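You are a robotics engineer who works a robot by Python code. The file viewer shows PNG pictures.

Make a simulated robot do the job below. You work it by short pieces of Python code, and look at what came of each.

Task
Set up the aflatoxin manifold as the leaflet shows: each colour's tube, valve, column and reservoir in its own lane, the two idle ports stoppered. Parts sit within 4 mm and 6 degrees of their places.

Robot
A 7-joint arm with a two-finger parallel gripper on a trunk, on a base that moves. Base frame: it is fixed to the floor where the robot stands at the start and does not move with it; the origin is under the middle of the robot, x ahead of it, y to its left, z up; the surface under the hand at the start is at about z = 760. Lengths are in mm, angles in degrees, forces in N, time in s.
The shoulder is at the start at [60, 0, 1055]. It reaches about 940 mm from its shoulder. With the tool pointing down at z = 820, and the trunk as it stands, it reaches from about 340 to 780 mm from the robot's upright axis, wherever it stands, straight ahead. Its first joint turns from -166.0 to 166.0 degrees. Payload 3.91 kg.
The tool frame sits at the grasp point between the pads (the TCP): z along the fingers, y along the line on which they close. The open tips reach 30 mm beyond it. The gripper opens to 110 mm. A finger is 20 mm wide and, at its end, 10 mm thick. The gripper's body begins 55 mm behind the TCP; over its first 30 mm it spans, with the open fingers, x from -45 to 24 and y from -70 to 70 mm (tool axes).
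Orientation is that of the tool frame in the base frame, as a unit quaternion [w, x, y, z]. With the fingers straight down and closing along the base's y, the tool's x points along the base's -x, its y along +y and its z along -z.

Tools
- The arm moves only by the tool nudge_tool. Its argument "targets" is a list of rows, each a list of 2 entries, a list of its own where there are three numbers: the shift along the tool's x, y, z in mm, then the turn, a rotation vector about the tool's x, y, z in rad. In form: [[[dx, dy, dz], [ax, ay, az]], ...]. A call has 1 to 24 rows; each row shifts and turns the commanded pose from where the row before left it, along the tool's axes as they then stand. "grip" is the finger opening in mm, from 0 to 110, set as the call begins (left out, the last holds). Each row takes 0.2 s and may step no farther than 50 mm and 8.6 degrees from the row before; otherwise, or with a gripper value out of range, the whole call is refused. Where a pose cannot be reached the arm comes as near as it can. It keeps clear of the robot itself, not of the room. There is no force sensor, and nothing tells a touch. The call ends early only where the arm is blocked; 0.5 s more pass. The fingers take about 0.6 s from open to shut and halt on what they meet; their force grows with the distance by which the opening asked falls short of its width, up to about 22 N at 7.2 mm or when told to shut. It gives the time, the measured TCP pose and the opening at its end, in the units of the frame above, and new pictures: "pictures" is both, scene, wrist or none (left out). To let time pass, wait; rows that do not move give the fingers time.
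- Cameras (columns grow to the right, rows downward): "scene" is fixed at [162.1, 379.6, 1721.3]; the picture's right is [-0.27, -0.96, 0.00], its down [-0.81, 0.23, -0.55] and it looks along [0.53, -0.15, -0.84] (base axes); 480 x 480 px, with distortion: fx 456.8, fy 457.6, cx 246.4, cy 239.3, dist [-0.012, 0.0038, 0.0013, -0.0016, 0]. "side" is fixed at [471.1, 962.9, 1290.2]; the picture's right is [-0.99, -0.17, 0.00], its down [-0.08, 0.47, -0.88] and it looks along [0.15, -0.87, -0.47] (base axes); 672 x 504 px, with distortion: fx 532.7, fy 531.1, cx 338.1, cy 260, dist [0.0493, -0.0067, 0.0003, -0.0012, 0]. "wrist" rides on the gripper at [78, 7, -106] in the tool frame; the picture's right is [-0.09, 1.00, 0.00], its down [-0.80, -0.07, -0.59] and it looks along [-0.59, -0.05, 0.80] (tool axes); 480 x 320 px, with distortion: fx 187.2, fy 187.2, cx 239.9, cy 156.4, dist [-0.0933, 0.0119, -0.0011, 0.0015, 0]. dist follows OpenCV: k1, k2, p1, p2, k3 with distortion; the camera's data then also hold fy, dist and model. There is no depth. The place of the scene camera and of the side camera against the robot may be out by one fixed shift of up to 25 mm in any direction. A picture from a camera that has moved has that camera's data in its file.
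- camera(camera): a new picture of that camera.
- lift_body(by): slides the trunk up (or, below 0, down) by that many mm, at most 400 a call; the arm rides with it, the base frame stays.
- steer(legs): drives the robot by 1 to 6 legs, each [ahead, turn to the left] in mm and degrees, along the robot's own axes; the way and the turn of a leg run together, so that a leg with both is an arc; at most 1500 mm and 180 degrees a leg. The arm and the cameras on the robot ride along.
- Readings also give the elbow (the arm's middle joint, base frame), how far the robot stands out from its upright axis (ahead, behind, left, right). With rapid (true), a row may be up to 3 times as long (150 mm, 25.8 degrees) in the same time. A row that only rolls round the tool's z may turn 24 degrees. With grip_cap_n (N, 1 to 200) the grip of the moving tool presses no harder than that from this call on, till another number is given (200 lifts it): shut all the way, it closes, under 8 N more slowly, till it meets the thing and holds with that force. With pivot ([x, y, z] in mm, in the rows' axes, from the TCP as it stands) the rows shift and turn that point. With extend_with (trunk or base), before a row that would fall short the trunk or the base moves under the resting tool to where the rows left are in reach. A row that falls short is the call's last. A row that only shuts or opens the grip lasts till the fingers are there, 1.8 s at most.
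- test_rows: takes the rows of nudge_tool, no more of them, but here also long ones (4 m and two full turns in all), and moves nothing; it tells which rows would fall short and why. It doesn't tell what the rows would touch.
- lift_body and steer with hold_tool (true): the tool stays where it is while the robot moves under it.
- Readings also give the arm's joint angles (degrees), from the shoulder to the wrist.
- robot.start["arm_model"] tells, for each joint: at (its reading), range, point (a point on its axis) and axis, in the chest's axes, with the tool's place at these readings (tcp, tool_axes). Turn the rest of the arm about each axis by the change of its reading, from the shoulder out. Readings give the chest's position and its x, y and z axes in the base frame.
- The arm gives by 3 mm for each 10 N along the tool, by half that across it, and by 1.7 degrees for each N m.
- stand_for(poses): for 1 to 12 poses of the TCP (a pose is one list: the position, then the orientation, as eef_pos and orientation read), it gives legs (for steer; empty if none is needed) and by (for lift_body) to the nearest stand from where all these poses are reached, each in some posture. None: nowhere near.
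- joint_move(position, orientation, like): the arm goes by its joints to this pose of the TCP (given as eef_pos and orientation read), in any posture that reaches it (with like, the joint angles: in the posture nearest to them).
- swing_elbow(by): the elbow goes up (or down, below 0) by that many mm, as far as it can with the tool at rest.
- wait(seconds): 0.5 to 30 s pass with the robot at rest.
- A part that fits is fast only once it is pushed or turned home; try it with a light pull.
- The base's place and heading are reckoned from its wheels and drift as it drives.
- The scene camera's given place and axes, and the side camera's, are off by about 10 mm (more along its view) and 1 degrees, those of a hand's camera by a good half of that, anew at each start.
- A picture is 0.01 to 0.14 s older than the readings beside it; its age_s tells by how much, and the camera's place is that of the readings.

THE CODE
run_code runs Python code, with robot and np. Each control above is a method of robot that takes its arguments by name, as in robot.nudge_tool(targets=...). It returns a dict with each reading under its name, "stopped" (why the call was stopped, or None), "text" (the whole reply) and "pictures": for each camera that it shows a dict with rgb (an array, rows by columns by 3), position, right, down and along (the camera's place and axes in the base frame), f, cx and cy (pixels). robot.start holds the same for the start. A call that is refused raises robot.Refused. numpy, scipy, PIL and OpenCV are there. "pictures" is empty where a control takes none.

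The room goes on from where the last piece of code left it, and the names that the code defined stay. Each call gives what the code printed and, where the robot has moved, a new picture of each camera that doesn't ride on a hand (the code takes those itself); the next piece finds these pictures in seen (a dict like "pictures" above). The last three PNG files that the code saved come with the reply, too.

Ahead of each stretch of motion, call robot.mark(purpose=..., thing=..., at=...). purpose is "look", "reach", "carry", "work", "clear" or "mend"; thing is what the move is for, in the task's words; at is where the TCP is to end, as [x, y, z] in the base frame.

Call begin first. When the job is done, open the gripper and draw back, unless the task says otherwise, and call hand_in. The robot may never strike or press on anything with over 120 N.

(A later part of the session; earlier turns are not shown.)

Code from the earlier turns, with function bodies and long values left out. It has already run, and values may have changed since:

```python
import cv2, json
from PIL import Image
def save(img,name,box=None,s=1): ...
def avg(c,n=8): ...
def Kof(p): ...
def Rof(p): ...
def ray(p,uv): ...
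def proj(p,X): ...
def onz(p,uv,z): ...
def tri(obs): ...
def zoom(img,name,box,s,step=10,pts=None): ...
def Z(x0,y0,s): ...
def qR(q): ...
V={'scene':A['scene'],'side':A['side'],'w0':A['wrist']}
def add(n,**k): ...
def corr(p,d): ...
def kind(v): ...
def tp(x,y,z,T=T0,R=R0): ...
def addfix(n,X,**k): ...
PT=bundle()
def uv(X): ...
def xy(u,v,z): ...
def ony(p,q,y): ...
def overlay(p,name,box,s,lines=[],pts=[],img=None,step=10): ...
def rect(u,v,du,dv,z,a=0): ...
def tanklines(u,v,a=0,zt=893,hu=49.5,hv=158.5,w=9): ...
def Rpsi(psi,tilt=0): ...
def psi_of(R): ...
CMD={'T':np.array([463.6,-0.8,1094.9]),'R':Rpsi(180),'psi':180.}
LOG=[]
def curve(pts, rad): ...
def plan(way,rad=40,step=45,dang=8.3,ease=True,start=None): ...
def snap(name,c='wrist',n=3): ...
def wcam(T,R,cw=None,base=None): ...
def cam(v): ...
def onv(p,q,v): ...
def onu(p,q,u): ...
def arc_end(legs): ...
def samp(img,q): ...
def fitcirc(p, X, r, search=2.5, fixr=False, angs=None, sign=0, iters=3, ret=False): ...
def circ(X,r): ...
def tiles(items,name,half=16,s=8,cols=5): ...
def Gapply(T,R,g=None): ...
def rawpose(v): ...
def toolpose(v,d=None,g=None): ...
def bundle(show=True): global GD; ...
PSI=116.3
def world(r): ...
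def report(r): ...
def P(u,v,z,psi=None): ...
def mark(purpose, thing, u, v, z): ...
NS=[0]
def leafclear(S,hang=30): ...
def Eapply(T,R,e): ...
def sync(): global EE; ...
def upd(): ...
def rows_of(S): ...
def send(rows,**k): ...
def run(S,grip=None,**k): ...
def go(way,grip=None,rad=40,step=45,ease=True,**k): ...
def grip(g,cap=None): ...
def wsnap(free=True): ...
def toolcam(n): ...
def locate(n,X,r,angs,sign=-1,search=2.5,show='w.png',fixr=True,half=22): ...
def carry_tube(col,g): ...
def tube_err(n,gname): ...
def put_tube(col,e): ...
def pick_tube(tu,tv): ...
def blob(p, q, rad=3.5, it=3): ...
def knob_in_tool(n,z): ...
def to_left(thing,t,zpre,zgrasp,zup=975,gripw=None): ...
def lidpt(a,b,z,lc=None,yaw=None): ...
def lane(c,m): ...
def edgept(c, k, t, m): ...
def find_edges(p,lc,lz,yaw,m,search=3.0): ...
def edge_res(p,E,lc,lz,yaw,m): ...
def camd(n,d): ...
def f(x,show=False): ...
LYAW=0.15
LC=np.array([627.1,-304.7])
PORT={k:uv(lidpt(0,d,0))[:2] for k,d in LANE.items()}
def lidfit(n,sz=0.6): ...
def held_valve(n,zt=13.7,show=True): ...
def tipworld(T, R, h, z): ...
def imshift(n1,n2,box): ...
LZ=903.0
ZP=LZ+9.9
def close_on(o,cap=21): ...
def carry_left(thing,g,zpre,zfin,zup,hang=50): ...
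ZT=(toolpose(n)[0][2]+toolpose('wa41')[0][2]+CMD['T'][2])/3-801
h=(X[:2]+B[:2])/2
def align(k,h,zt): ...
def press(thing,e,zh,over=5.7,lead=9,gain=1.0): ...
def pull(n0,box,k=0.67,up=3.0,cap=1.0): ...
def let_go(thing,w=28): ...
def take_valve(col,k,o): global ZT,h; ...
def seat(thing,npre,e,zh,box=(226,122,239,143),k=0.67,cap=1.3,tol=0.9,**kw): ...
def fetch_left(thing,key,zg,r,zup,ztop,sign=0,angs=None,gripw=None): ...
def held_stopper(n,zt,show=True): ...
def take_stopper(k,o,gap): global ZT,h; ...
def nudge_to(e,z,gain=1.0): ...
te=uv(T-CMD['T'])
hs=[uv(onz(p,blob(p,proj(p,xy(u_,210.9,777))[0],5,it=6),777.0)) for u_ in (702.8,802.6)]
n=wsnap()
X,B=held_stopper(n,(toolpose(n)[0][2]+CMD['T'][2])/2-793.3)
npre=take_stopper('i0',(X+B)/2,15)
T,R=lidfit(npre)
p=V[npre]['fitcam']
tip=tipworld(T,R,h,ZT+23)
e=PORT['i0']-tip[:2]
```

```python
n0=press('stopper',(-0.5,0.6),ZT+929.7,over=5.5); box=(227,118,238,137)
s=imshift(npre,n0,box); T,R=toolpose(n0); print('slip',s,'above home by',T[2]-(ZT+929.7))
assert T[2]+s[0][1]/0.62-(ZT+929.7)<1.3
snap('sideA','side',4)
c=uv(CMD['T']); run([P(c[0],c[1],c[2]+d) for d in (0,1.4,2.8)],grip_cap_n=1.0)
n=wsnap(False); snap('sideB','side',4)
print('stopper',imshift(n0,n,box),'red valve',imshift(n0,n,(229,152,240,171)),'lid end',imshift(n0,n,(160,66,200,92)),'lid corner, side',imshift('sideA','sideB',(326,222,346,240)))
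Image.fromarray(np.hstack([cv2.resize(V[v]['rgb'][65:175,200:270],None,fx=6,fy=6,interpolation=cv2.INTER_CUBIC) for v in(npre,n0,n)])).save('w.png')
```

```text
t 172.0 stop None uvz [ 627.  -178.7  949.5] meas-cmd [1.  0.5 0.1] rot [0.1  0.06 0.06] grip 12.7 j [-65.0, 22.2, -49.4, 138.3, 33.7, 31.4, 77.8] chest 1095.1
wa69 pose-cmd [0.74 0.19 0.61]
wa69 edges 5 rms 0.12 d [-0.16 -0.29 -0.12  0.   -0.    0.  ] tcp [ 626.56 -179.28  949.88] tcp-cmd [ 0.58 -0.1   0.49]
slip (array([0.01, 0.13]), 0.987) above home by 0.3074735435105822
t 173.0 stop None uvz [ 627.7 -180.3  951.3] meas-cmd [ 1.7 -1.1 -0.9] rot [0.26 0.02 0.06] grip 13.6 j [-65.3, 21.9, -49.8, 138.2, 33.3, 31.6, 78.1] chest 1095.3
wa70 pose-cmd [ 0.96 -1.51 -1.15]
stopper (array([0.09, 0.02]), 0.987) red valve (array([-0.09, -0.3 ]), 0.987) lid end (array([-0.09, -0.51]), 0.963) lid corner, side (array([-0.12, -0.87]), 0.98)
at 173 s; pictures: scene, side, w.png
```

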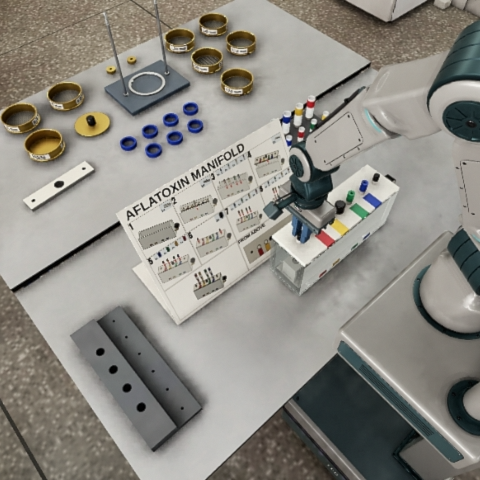

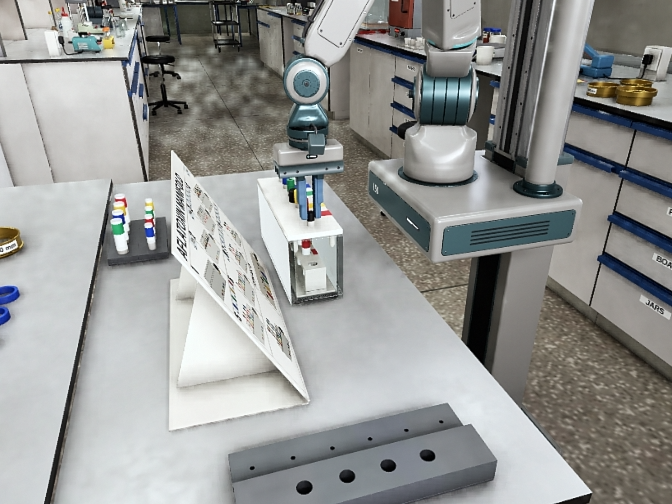

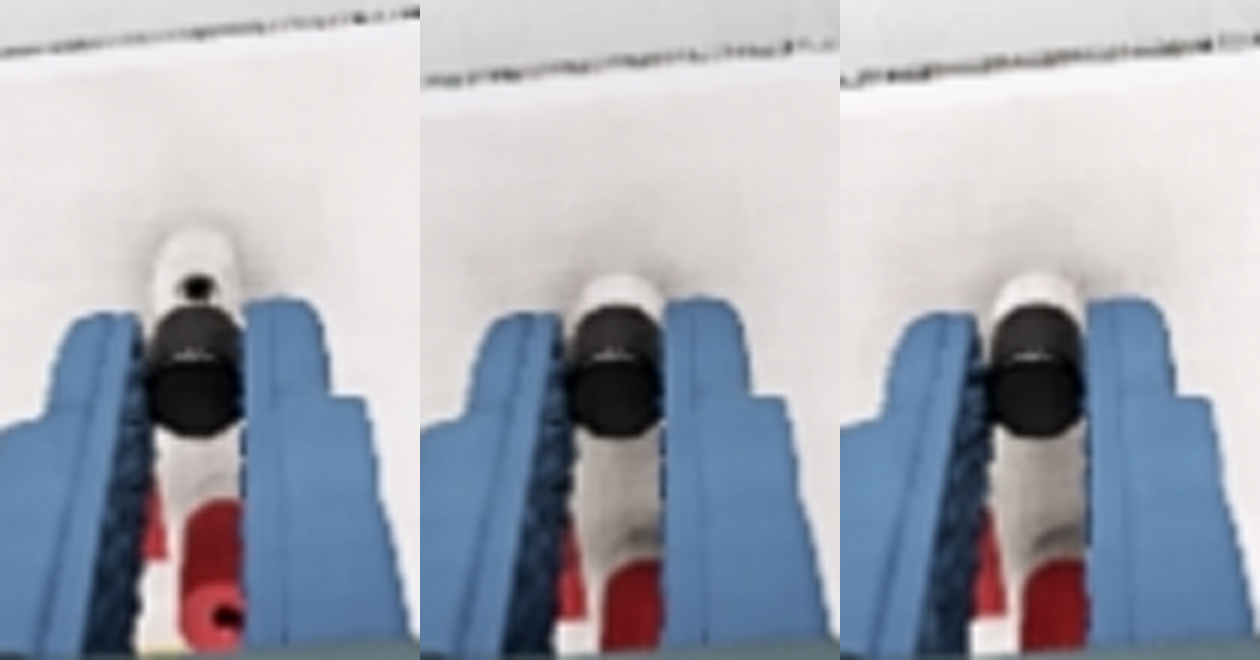

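```python
c=uv(CMD['T']); run([P(c[0],c[1],c[2]-2.8)])
let_go('stopper',28)
def armpts(r):
    T,R=world(r); ch=np.array(r['chest position']); ax=np.array(r['chest axes'])
    S_=Gapply(ch+ax[0]*60,np.eye(3))[0]; E_=Gapply(np.array(r['elbow']),np.eye(3))[0]; return uv(S_),uv(E_),uv(T-R[:,2]*205)
def swivel(r):
    S_,E_,W_=armpts(r); d=W_-S_; d/=np.linalg.norm(d); up=np.array([0,0,1.])-d*d[2]; up/=np.linalg.norm(up); l=np.cross(up,d); e=E_-S_
    return np.degrees(np.arctan2(e@l,e@up))
print([(int(armpts(r)[2][1]),int(swivel(r))) for c_,r in LOG[12::4]])
def forearm_clear(tcp,sw):
    S_=np.array([322,-293.5,1095.]); W_=np.array(tcp)+[0,0,205]; d=W_-S_; L=np.linalg.norm(d); d/=L; a=(382**2-352**2+L*L)/(2*L); rad=np.sqrt(382**2-a*a)
    up=np.array([0,0,1.])-d*d[2]; up/=np.linalg.norm(up); l=np.cross(up,d); E_=S_+a*d+rad*(np.cos(np.radians(sw))*up+np.sin(np.radians(sw))*l)
    F=np.linspace(E_,W_,40); edge=np.array([[840+15*j,-318+425*j,1022] for j in np.linspace(0,1,40)]+[[840-147*i,-318,1022-260*i] for i in np.linspace(0,1,20)])
    return round(np.linalg.norm(F[:,None]-edge[None],axis=2).min())
for tcp in [(916,-442,828),(976,-441,845)]: print(tcp,[(sw,forearm_clear(tcp,sw)) for sw in(0,20,35,50,65)])
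```

```text
t 173.7 stop None uvz [ 627.4 -180.3  950.9] meas-cmd [ 1.4 -1.1  1.5] rot [0.26 0.02 0.06] grip 13.5 j [-64.9, 22.1, -49.2, 138.4, 33.8, 31.2, 77.7] chest 1095.4
t 174.2 stop None uvz [ 627.5 -180.2  950.9] meas-cmd [ 1.5 -1.   1.5] rot [0.26 0.02 0.06] grip 28.7 j [-65.0, 22.1, -49.3, 138.4, 33.8, 31.2, 77.8] chest 1095.3
[(271, 10), (-384, 8), (272, 22), (274, 23), (-268, 11), (272, 30), (-660, 28), (-306, 13), (213, 27), (-382, 14), (-381, 14), (210, 26), (-338, 15), (208, 34), (-272, 14), (211, 31), (-224, 15), (211, 30), (-428, 18), (210, 33), (-181, 16)]
(916, -442, 828) [(0, 127), (20, 113), (35, 99), (50, 82), (65, 63)]
(976, -441, 845) [(0, 135), (20, 121), (35, 107), (50, 91), (65, 73)]
at 174 s; pictures: scene, side
```

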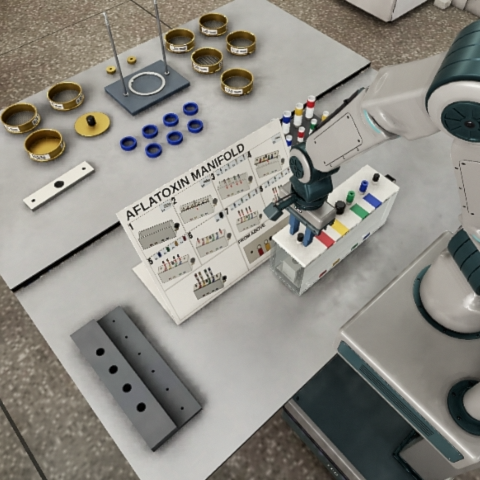

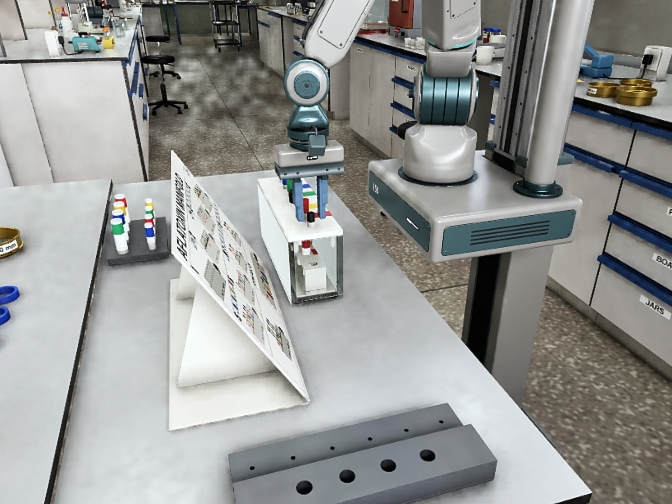

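```python
TOP={k:937.7 for k in 'rygb'}; TOP.update(i0=930,i1=930)
def stackclear(S,hang=33,skip=None,half=28):
    m=1e9; D=[]
    for s0,s1_ in zip(S[:-1],S[1:]): D+=list(np.linspace(s0,s1_,6))
    for s in D:
        c=uv(s[:3])
        for k,z in TOP.items():
            if k==skip: continue
            du,dv=np.abs(c[:2]-PORT[k])
            m=min(m,np.linalg.norm([max(du-half-11,0),max(dv-10-11,0),max(c[2]-33-z,0)]),np.linalg.norm([max(np.hypot(du,dv)-22,0),max(c[2]-hang-z,0)]))
    return round(m)
def to_right(thing,t,zpre,zg,zup,skip,gripw=None):
    c=uv(CMD['T'])
    way=[P(c[0],c[1],zup),P(800,min(t[1]-15,-465),max(zup-40,1000)),P(t[0],t[1],zpre+75),P(t[0],t[1],zpre+8)]
    S=np.vstack([plan(way,rad=[30,70,45],step=45),P(t[0],t[1],zpre+2),P(t[0],t[1],zpre)]); Sx=np.vstack([np.r_[CMD['T'],PSI],S])
    cl=leafclear(S),stackclear(Sx,skip=skip),min(forearm_clear(uv(s[:3]),35) for s in S); print(len(S),cl); assert cl[0]>30 and cl[1]>10 and cl[2]>85
    mark('reach',thing,t[0],t[1],zg); run(S,grip=gripw)
to_right('blue column',uv(PT['c_b']),882,828,1010,'i0')
n=wsnap(); overlay(cam(n),'w.png',(180,50,360,180),7,[circ(PT['c_'+c],7) for c in 'brgy']+[circ(PT['R_'+c],10) for c in 'bry'])
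```

```text
16 (51, 23, 134)
t 177.8 stop None uvz [ 917.6 -442.3  882. ] meas-cmd [ 1.5 -0.4  0. ] rot [0.26 0.02 0.06] grip 28.7 j [-9.1, 60.1, -39.2, 78.5, 41.5, 56.2, 50.3] chest 1095.5
wa71 pose-cmd [ 1.24 -0.12 -0.06]
at 178 s; pictures: scene, side, w.png
```

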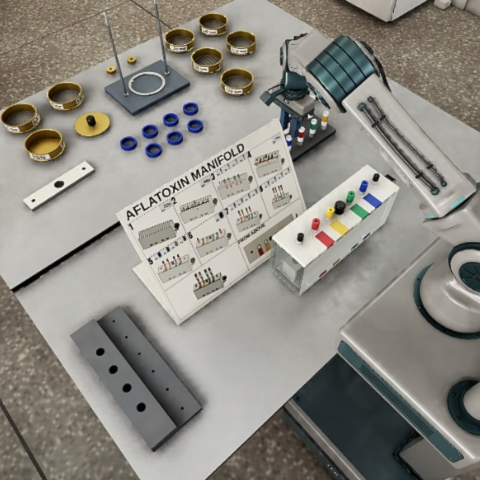

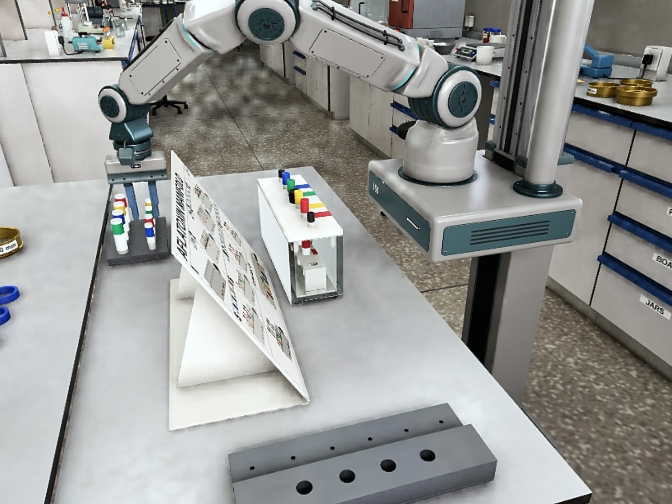

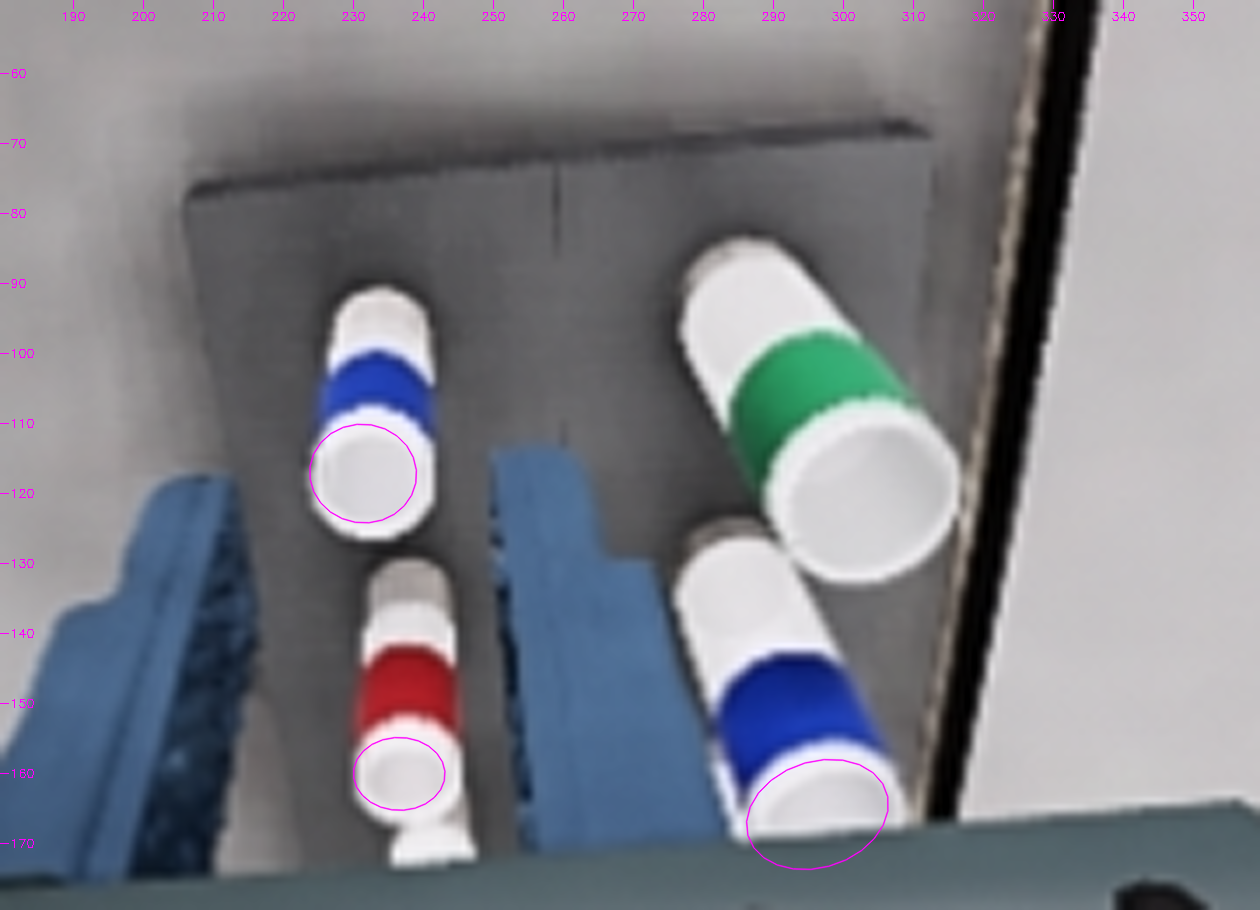

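```python
p=cam(n); T,R=toolpose(n); te=uv(T-CMD['T']); it=[]; FAR=np.arange(175,366,6); NEAR=np.arange(20,161,6)
X,r_=fitcirc(p,PT['c_b']+xy(1.2,-1.2,0),8,search=2,sign=-1,angs=FAR); print('top',uv(X),r_); it.append((p,X,[circ(X,r_)],'cb'))
B,rb=fitcirc(p,xy(*uv(X)[:2],777.3),8,search=2.5,sign=-1,angs=NEAR); print('base',uv(B),rb); it.append((p,B,[circ(B,rb)],'base'))
Y,ry=fitcirc(p,onz(p,(303,120),850.6),11.5,search=2.5,sign=-1,angs=np.arange(215,391,6)); print('R_g',uv(Y),ry); it.append((p,Y,[circ(Y,ry)],'Rg'))
npick=n; Xw=uv(X)
run([P(Xw[0]-0.3-0.6*te[0],Xw[1]-0.4*te[1],828+d) for d in (47,33,19,7,1.5,0)])
n=wsnap(); p=cam(n)
X2,r2=fitcirc(p,X,8,search=2.5,sign=-1,angs=FAR); print('top',uv(X2),r2,'rel',uv(X2-toolpose(n)[0])); it.append((p,X2,[circ(X2,r2)],'cb'))
B2,rb=fitcirc(p,B,8,search=2.5,sign=-1,angs=NEAR); print('base',uv(B2),rb)
print('tri',uv(tri([(cam(npick),proj(cam(npick),X)[0]),(p,proj(p,X2)[0])])[0]))
tiles(it,'t.png',half=20,s=8)
zoom(V[n]['rgb'],'w.png',(190,85,330,180),8)
```

```text
top [ 917.34 -443.51  833.34] 8.129954783091016
base [ 917.38 -442.7   777.3 ] 8.117499054426741
R_g [ 977.65 -443.19  850.6 ] 10.850527311403637
t 179.2 stop None uvz [ 917.  -443.7  828. ] meas-cmd [ 0.7 -0.3  0. ] rot [0.26 0.02 0.06] grip 28.7 j [-8.0, 65.7, -37.8, 77.4, 45.1, 52.3, 48.3] chest 1097.1
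wa72 pose-cmd [ 0.26 -0.46 -0.1 ]
top [ 916.27 -443.41  833.34] 8.249362779014874 rel [-0.29  0.53  5.46]
base [ 916.5  -442.21  777.3 ] 7.76627186650212
tri [ 916.85 -443.19  833.82]
at 179 s; pictures: scene, side, t.png, w.png
```

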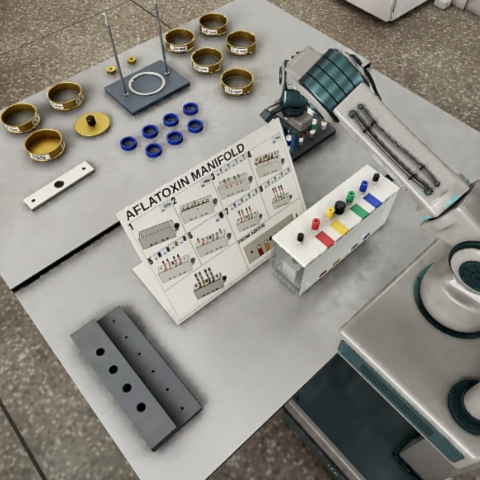

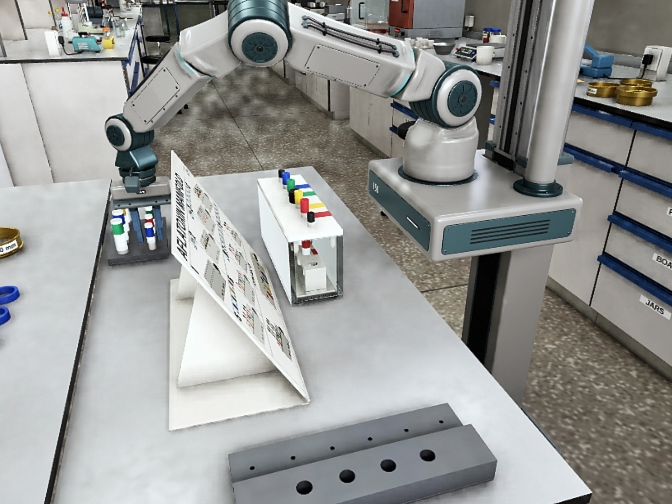

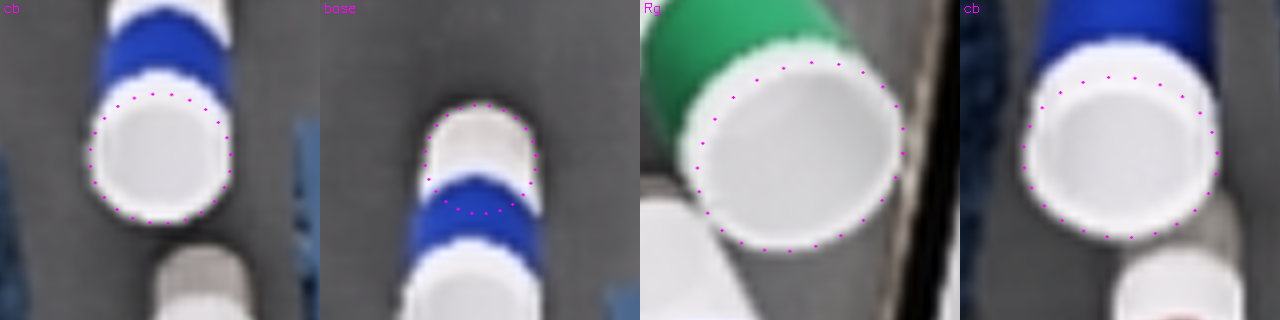

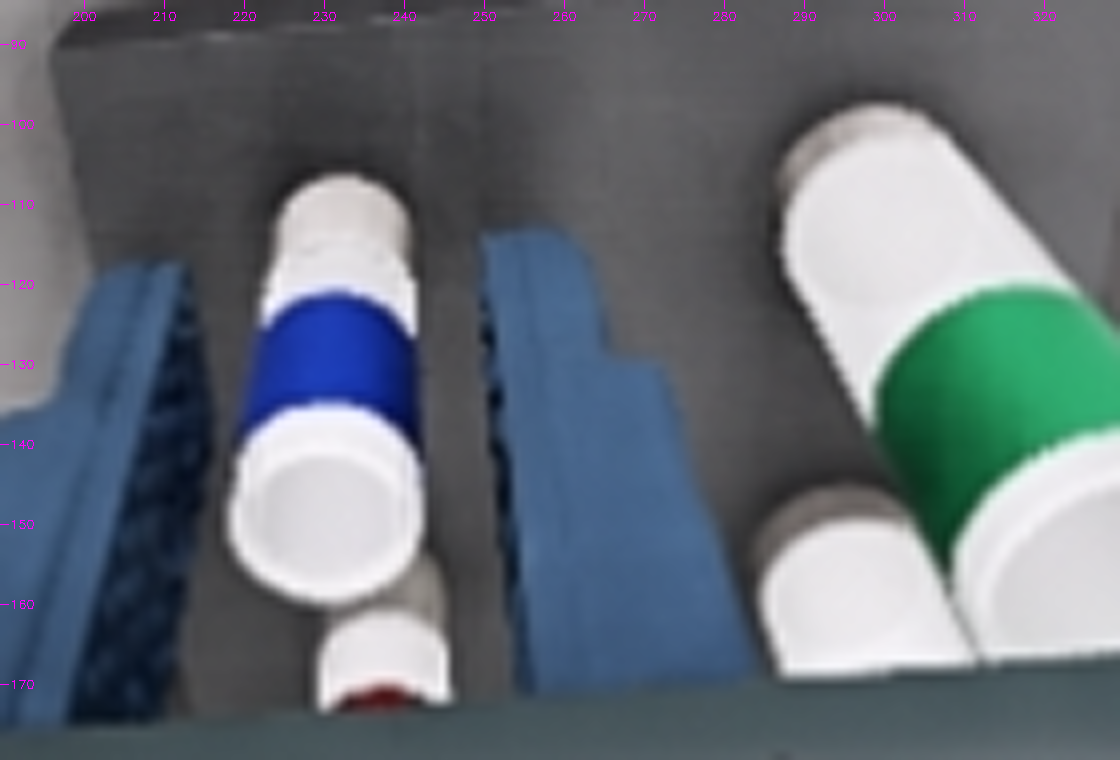

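```python
def held_cyl(n,zt,L,r=8,rb=None,show=True,far=np.arange(215,326,5),near=np.arange(30,151,5),sg=-1,guess=None):
    tc=toolcam(n); rb=r if rb is None else rb
    X,_=fitcirc(tc,[0,0,-zt] if guess is None else xy(guess[0][0],guess[0][1],-zt),r,search=2.2 if guess is None else 1.3,fixr=True,sign=-1,angs=far)
    B,_=fitcirc(tc,[X[0],X[1],-zt-L] if guess is None else xy(guess[1][0],guess[1][1],-zt-L),rb,search=2.4 if guess is None else 1.5,fixr=True,sign=sg,angs=near)
    print('top',uv(X),'bottom',uv(B))
    if show: tiles([(tc,X*0.6+B*0.4,[circ(X,r),circ(B,rb)],n)],'t.png',half=36,s=9)
    return uv(X),uv(B)
def carry_right(thing,g,zpre,zfin,zup,hang,skip):
    c=uv(CMD['T']); s0=P(c[0],c[1],c[2]+5)
    way=[P(c[0],c[1],960+max(0,hang-60)),P(800,min(c[1]-15,-465),zup-20),P(g[0],g[1],zup),P(g[0],g[1],zpre+5)]
    S=np.vstack([s0,plan(way,rad=[35,60,22],step=45,start=s0),P(g[0],g[1],zpre+1.5),P(g[0],g[1],zpre)])
    cl=leafclear(S,hang),stackclear(S,hang,skip=skip,half=25),min(forearm_clear(uv(s[:3]),35) for s in S); print(len(S),cl); assert cl[0]>25 and cl[1]>8 and cl[2]>85
    mark('carry',thing,g[0],g[1],zfin); run(S,grip_cap_n=200)
def grab_cyl(ztop,L,r,rb=None):
    global ZT,BIAS,h,HG
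    nb='wa%d'%NS[0]; ZT=(toolpose(nb)[0][2]+CMD['T'][2])/2-ztop
    X0,B0=held_cyl(nb,ZT,L,r,rb,show=False); R=toolpose(nb)[1]
    BIAS=(B0-X0)[:2]+uv(R@np.array([0,0,L]))[:2]; print('ZT',ZT,'bias',BIAS)
    assert np.abs(X0[:2]).max()<2.6
    close_on(X0); n=wsnap(False); assert 2*r-3<LOG[-1][1]['grip_width']<2*r+0.6
    X,B=held_cyl(n,ZT,L,r,rb); HG=(X,B); h=B[:2]-0.8*BIAS; h[0]=(B[0]+X[0])/2; print('h',h)
grab_cyl(833.6,56,8)
carry_right('blue column',PORT['b']-h,937.7+0.5+56+ZT+14,937.7+56+ZT,1035,60,'b')
npre=wsnap(); T,R=lidfit(npre); X,B=held_cyl(npre,ZT,56,guess=HG)
tip=tipworld(T,R,h,ZT+63); e=PORT['b']-tip[:2]; print('tip',tip,'err',e,'cmd',uv(CMD['T']))
overlay(V[npre]['fitcam'],'w.png',(175,20,295,175),7,[circ(xy(*PORT[k],937.7),8) for k in 'gb'])
```

```text
top [-0.3   0.38  5.66] bottom [ -0.08   1.32 -50.34]
ZT -5.663440370535341 bias [0.26 1.18]
t 179.8 stop None uvz [ 917.1 -443.7  827.9] meas-cmd [ 0.8 -0.2 -0.1] rot [0.26 0.02 0.06] grip 15.3 j [-8.0, 65.7, -37.8, 77.4, 45.1, 52.3, 48.3] chest 1097.1
wa73 pose-cmd [ 0.34 -0.44 -0.2 ]
top [0.13 0.27 5.66] bottom [  0.32   1.39 -50.34]
h [0.23 0.45]
15 (59, 25, 103)
t 183.4 stop None uvz [ 627.  -385.  1001.9] meas-cmd [-0.1  0.4 -0.6] rot [0.1  0.06 0.06] grip 15.3 j [-41.4, 13.6, -62.7, 137.2, 19.9, 38.2, 53.2] chest 1095.9
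wa74 pose-cmd [-0.54  0.15 -0.04]
wa74 edges 54 rms 0.17 d [ 0.96  0.38  1.01 -0.    0.01 -0.01] tcp [ 627.48 -384.81 1003.5 ] tcp-cmd [0.42 0.53 0.97]
top [0.22 0.2  5.66] bottom [  0.38   1.55 -50.34]
tip [ 627.69 -384.27  946.16] err [-0.38 -0.63] cmd [ 627.06 -385.34 1002.53]
at 183 s; pictures: scene, side, t.png, w.png
```

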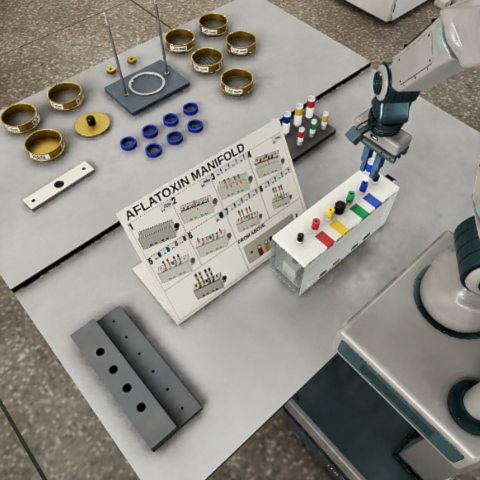

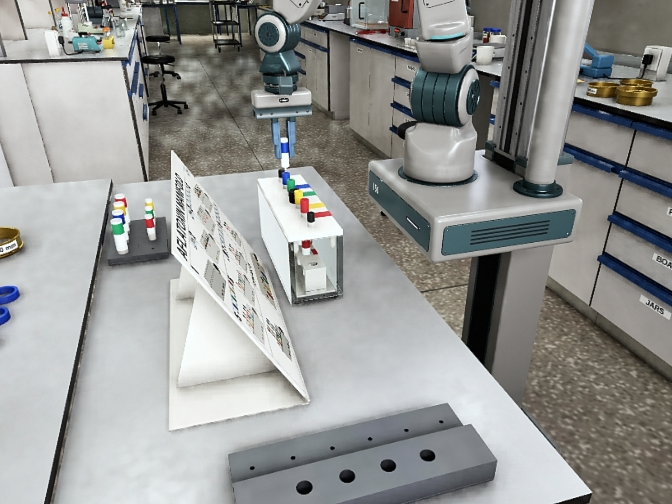

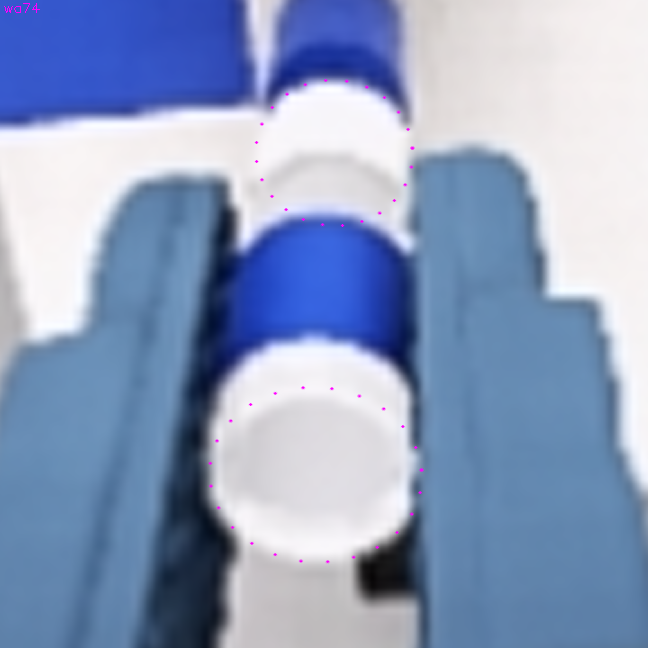

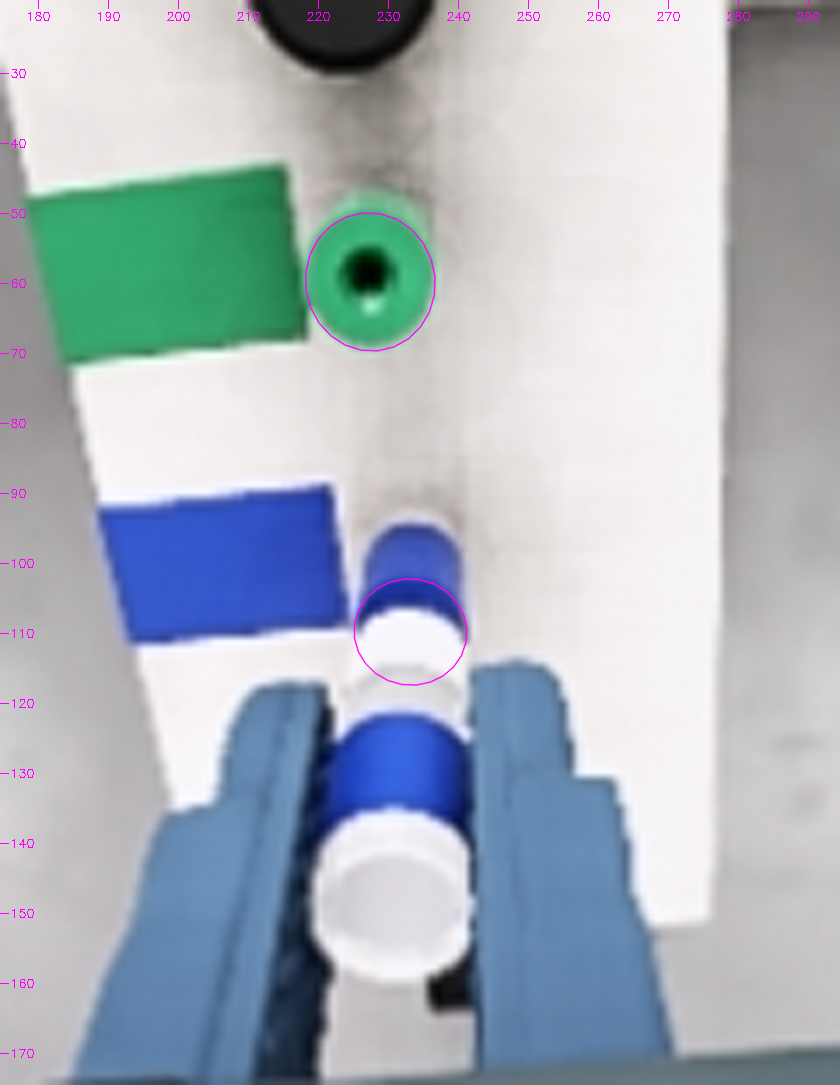

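```python
n0=press('blue column',e,989.5,over=5.3,lead=10)
CB=(224,117,238,146)
s=imshift(npre,n0,CB); print('slip',s); X,B=held_cyl(n0,ZT,56,guess=HG)
print('column top z',V[n0]['fit'][0][2]-ZT+s[0][1]/0.73)
snap('sideA','side',6); zoom(V['sideA']['rgb'],'d.png',(262,128,322,205),14,step=5)
overlay(V[n0]['fitcam'],'w.png',(195,80,275,175),9)
```

```text
t 185.7 stop None uvz [ 625.6 -386.   988.8] meas-cmd [-1.1  0.  -0.4] rot [0.26 0.02 0.06] grip 15.3 j [-37.8, 15.9, -59.4, 138.0, 23.7, 36.3, 49.4] chest 1095.7
wa75 pose-cmd [-0.71 -0.16  0.02]
wa75 edges 54 rms 0.16 d [ 1.38  0.59  0.39 -0.   -0.   -0.03] tcp [ 627.35 -385.55  989.61] tcp-cmd [0.66 0.42 0.41]
slip (array([0.05, 0.02]), 0.999)
top [ 1.56 -0.81  5.66] bottom [  0.36   1.48 -50.34]
column top z 995.3030755427432
at 186 s; pictures: scene, side, t.png, d.png, w.png
```

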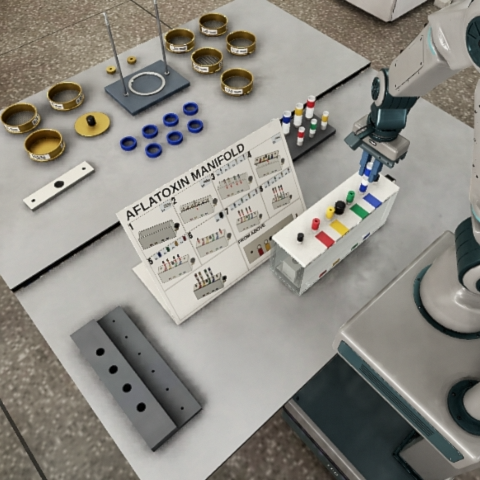

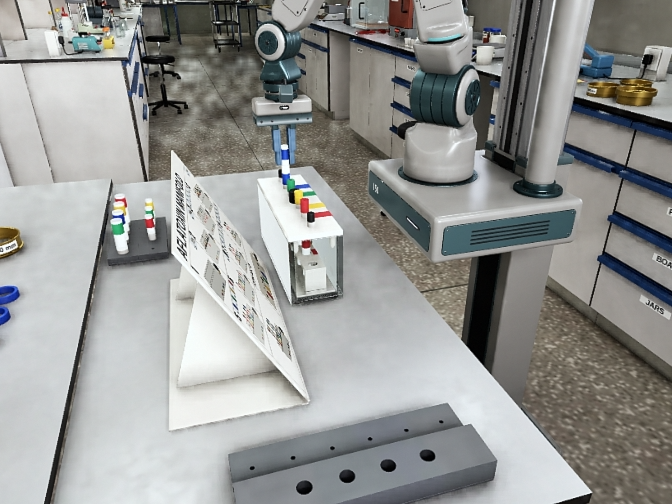

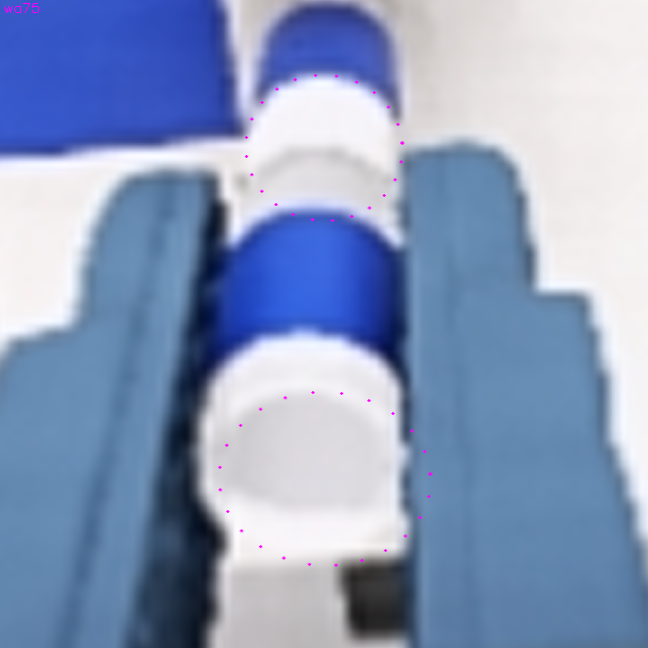

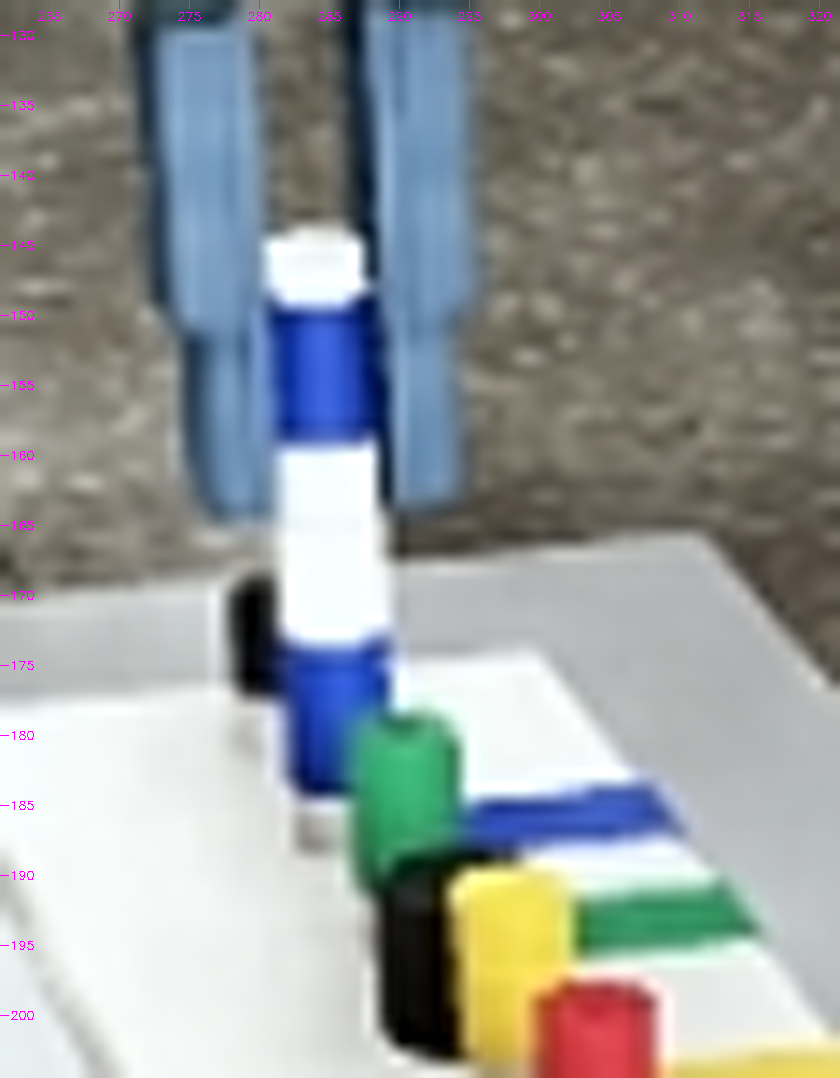

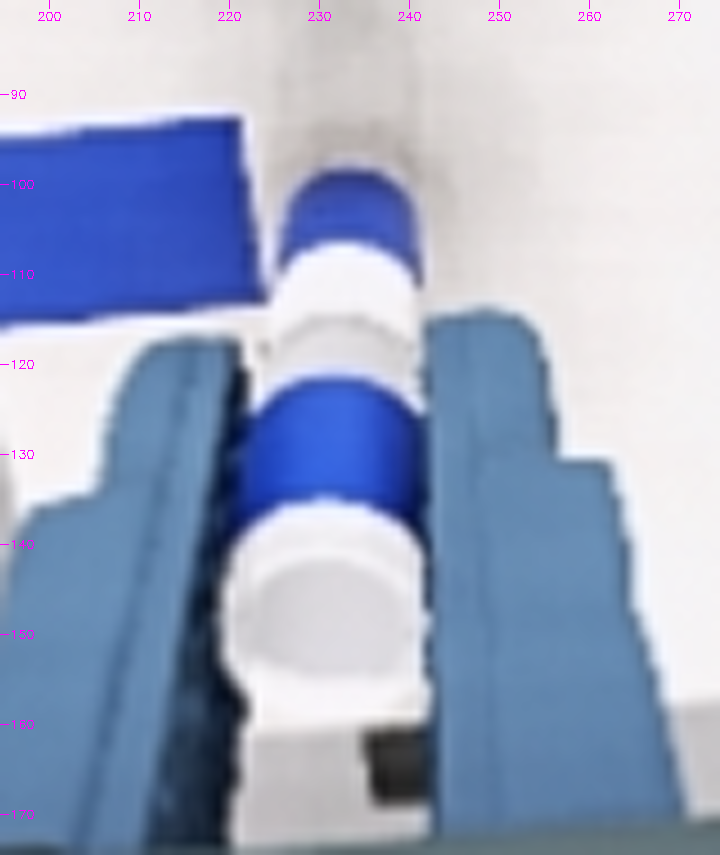

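```python
n,dz,out=pull(n0,CB,k=0.73,cap=1.0)
snap('sideB','side',6); print('lid far corner',imshift('sideA','sideB',(252,172,270,190)))
print('valve',imshift(n0,n,(224,94,243,104)),'mark',imshift(n0,n,(205,88,226,100)))
Image.fromarray(np.hstack([cv2.resize(V[v]['rgb'][85:165,200:270],None,fx=7,fy=7,interpolation=cv2.INTER_CUBIC) for v in(n0,n)])).save('w.png')
```

```text
t 186.5 stop None uvz [ 627.6 -385.7  991.7] meas-cmd [ 0.9  0.2 -0.5] rot [-0.04 -0.16 -0.04] grip 15.7 j [-38.7, 15.3, -60.1, 137.9, 22.9, 36.3, 50.4] chest 1095.9
wa76 pose-cmd [-0.03  0.31 -0.58]
wa76 edges 55 rms 0.15 d [ 0.39 -0.14 -1.61  0.01  0.    0.01] tcp [ 627.05 -385.81  990.01] tcp-cmd [ 0.36  0.17 -2.19]
hand rose over the lid by 0.4 part slid in the fingers by 0.25 => part came out by 0.15 (array([-0.02, -0.18]), 0.995)
lid far corner (array([-0.3 , -0.66]), 0.948)
valve (array([-0.14, -0.68]), 0.995) mark (array([-0.04, -0.69]), 0.993)
at 187 s; pictures: scene, side, w.png
```

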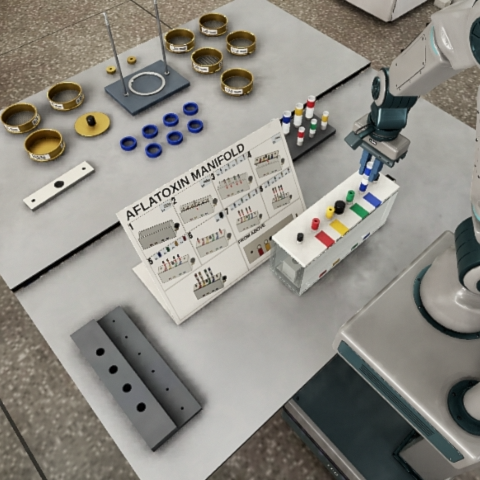

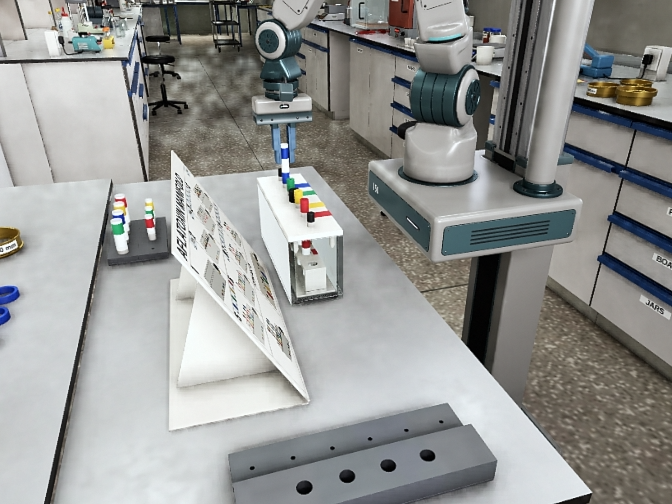

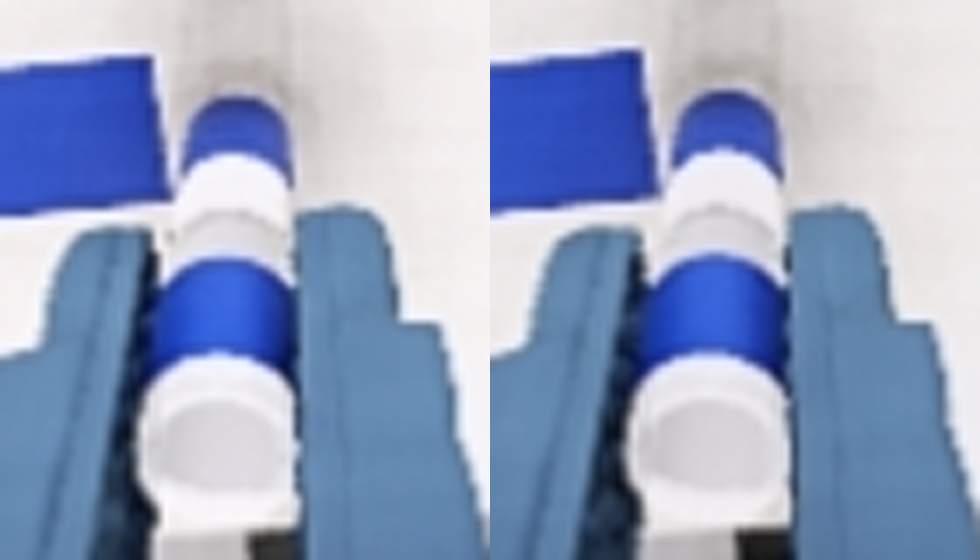

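```python
c=uv(CMD['T']); run([P(c[0],c[1],c[2]-2.8)])
let_go('blue column'); TOP['b']=995.3
for k in ['c_r','c_g','c_y','R_b','R_y','R_r']: PT[k]=PT[k]+xy(0.7,-1.3,0)
def fetch_right(thing,key,zg,r,ztop,zup,skip,dpre=54,gripw=None):
    to_right(thing,uv(PT[key])+np.array([-0.6,0,0]),zg+dpre,zg,zup,skip,gripw)
    n=wsnap(); p=cam(n); T,R=toolpose(n); te=uv(T-CMD['T'])
    X,r_=fitcirc(p,xy(*uv(PT[key])[:2],ztop),r,search=2.8,sign=-1,angs=FAR,fixr=True); Xw=uv(X); print('top',Xw,'tracking',te)
    zoom(p['rgb'],'w2.png',(190,70,290,175),6,pts=proj(p,circ(X,r)))
    assert np.abs(Xw[:2]-uv(PT[key])[:2]).max()<2.6
    Xm=(Xw+uv(PT[key]))/2
    run([P(Xm[0]-0.3-0.5*te[0],Xm[1]-0.4*te[1],zg+d) for d in (dpre-7,0.61*dpre,0.35*dpre,7,1.5,0)]); wsnap()
def col_to(colname,k,zup):
    carry_right(colname+' column',PORT[k]-h+np.array([-0.2,-0.2]),995.3+ZT+12.5,995.3+ZT,zup,60,k)
    n=wsnap(); T,R=lidfit(n); held_cyl(n,ZT,56,guess=HG)
    tip=tipworld(T,R,h,ZT+63); e=PORT[k]-tip[:2]; print('tip',tip,'err',e,'cmd',uv(CMD['T']))
    overlay(V[n]['fitcam'],'w.png',(175,20,295,175),6,[circ(xy(*PORT[j],937.7),8) for j in 'rygb' if TOP[j]<940]); return n,e
fetch_right('green column','c_g',828,8.1,833.6,1060,'b')
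grab_cyl(833.6,56,8)
npre,e=col_to('green','g',1075)
```

```text
t 187.0 stop None uvz [ 627.4 -386.8  989.9] meas-cmd [ 0.7 -0.8  0.5] rot [-0.1  -0.06 -0.04] grip 15.6 j [-38.0, 15.7, -59.6, 138.1, 23.4, 35.9, 49.7] chest 1096.0
t 187.6 stop None uvz [ 627.4 -386.8  989.8] meas-cmd [ 0.7 -0.8  0.4] rot [-0.1  -0.06 -0.04] grip 27.8 j [-38.0, 15.7, -59.6, 138.1, 23.5, 35.8, 49.7] chest 1096.0
14 (129, 31, 188)
t 190.7 stop None uvz [ 915.1 -541.5  881.6] meas-cmd [-1.   1.6 -0.4] rot [ 0.    0.   -0.14] grip 27.8 j [1.1, 64.7, -41.4, 69.4, 43.1, 61.0, 43.6] chest 1095.8
wa77 pose-cmd [-1.2   0.48 -0.26]
top [ 916.8  -543.15  833.6 ] tracking [-1.2   0.48 -0.26]
t 192.2 stop None uvz [ 918.3 -544.1  828.5] meas-cmd [ 1.3 -0.8  0.5] rot [ 0.    0.   -0.14] grip 27.8 j [2.5, 69.8, -38.9, 67.5, 44.5, 57.3, 43.6] chest 1095.8
wa78 pose-cmd [ 0.44 -0.91  0.37]
top [-1.27 -0.49  5.38] bottom [ -1.11   0.67 -50.62]
ZT -5.380954916489941 bias [0.15 1.17]
t 193.1 stop None uvz [ 916.1 -544.1  828.8] meas-cmd [ 0.6 -0.8  0.8] rot [ 0.    0.   -0.14] grip 15.2 j [2.5, 69.4, -38.9, 68.1, 44.5, 57.0, 43.3] chest 1095.8
wa79 pose-cmd [-0.04 -0.05  0.85]
top [-0.01 -0.5   5.38] bottom [  0.32   0.76 -50.62]
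h [ 0.16 -0.17]
18 (130, 17, 163)
t 197.2 stop None uvz [ 628.4 -338.5 1002.3] meas-cmd [ 1.6  0.3 -0.1] rot [ 0.    0.   -0.14] grip 15.2 j [-51.6, 12.1, -63.7, 138.8, 18.1, 37.2, 63.6] chest 1095.7
wa80 pose-cmd [ 1.38  0.54 -0.24]
wa80 edges 57 rms 0.16 d [-0.03  0.31 -0.02 -0.   -0.01 -0.03] tcp [ 628.22 -337.93 1002.16] tcp-cmd [ 1.35  0.84 -0.26]
top [ 1.48 -1.29  5.38] bottom [  0.27   0.88 -50.62]
tip [ 628.33 -338.05  944.54] err [-1.14 -0.7 ] cmd [ 626.87 -338.77 1002.42]
at 197 s; pictures: scene, side, w2.png, t.png, w.png
```

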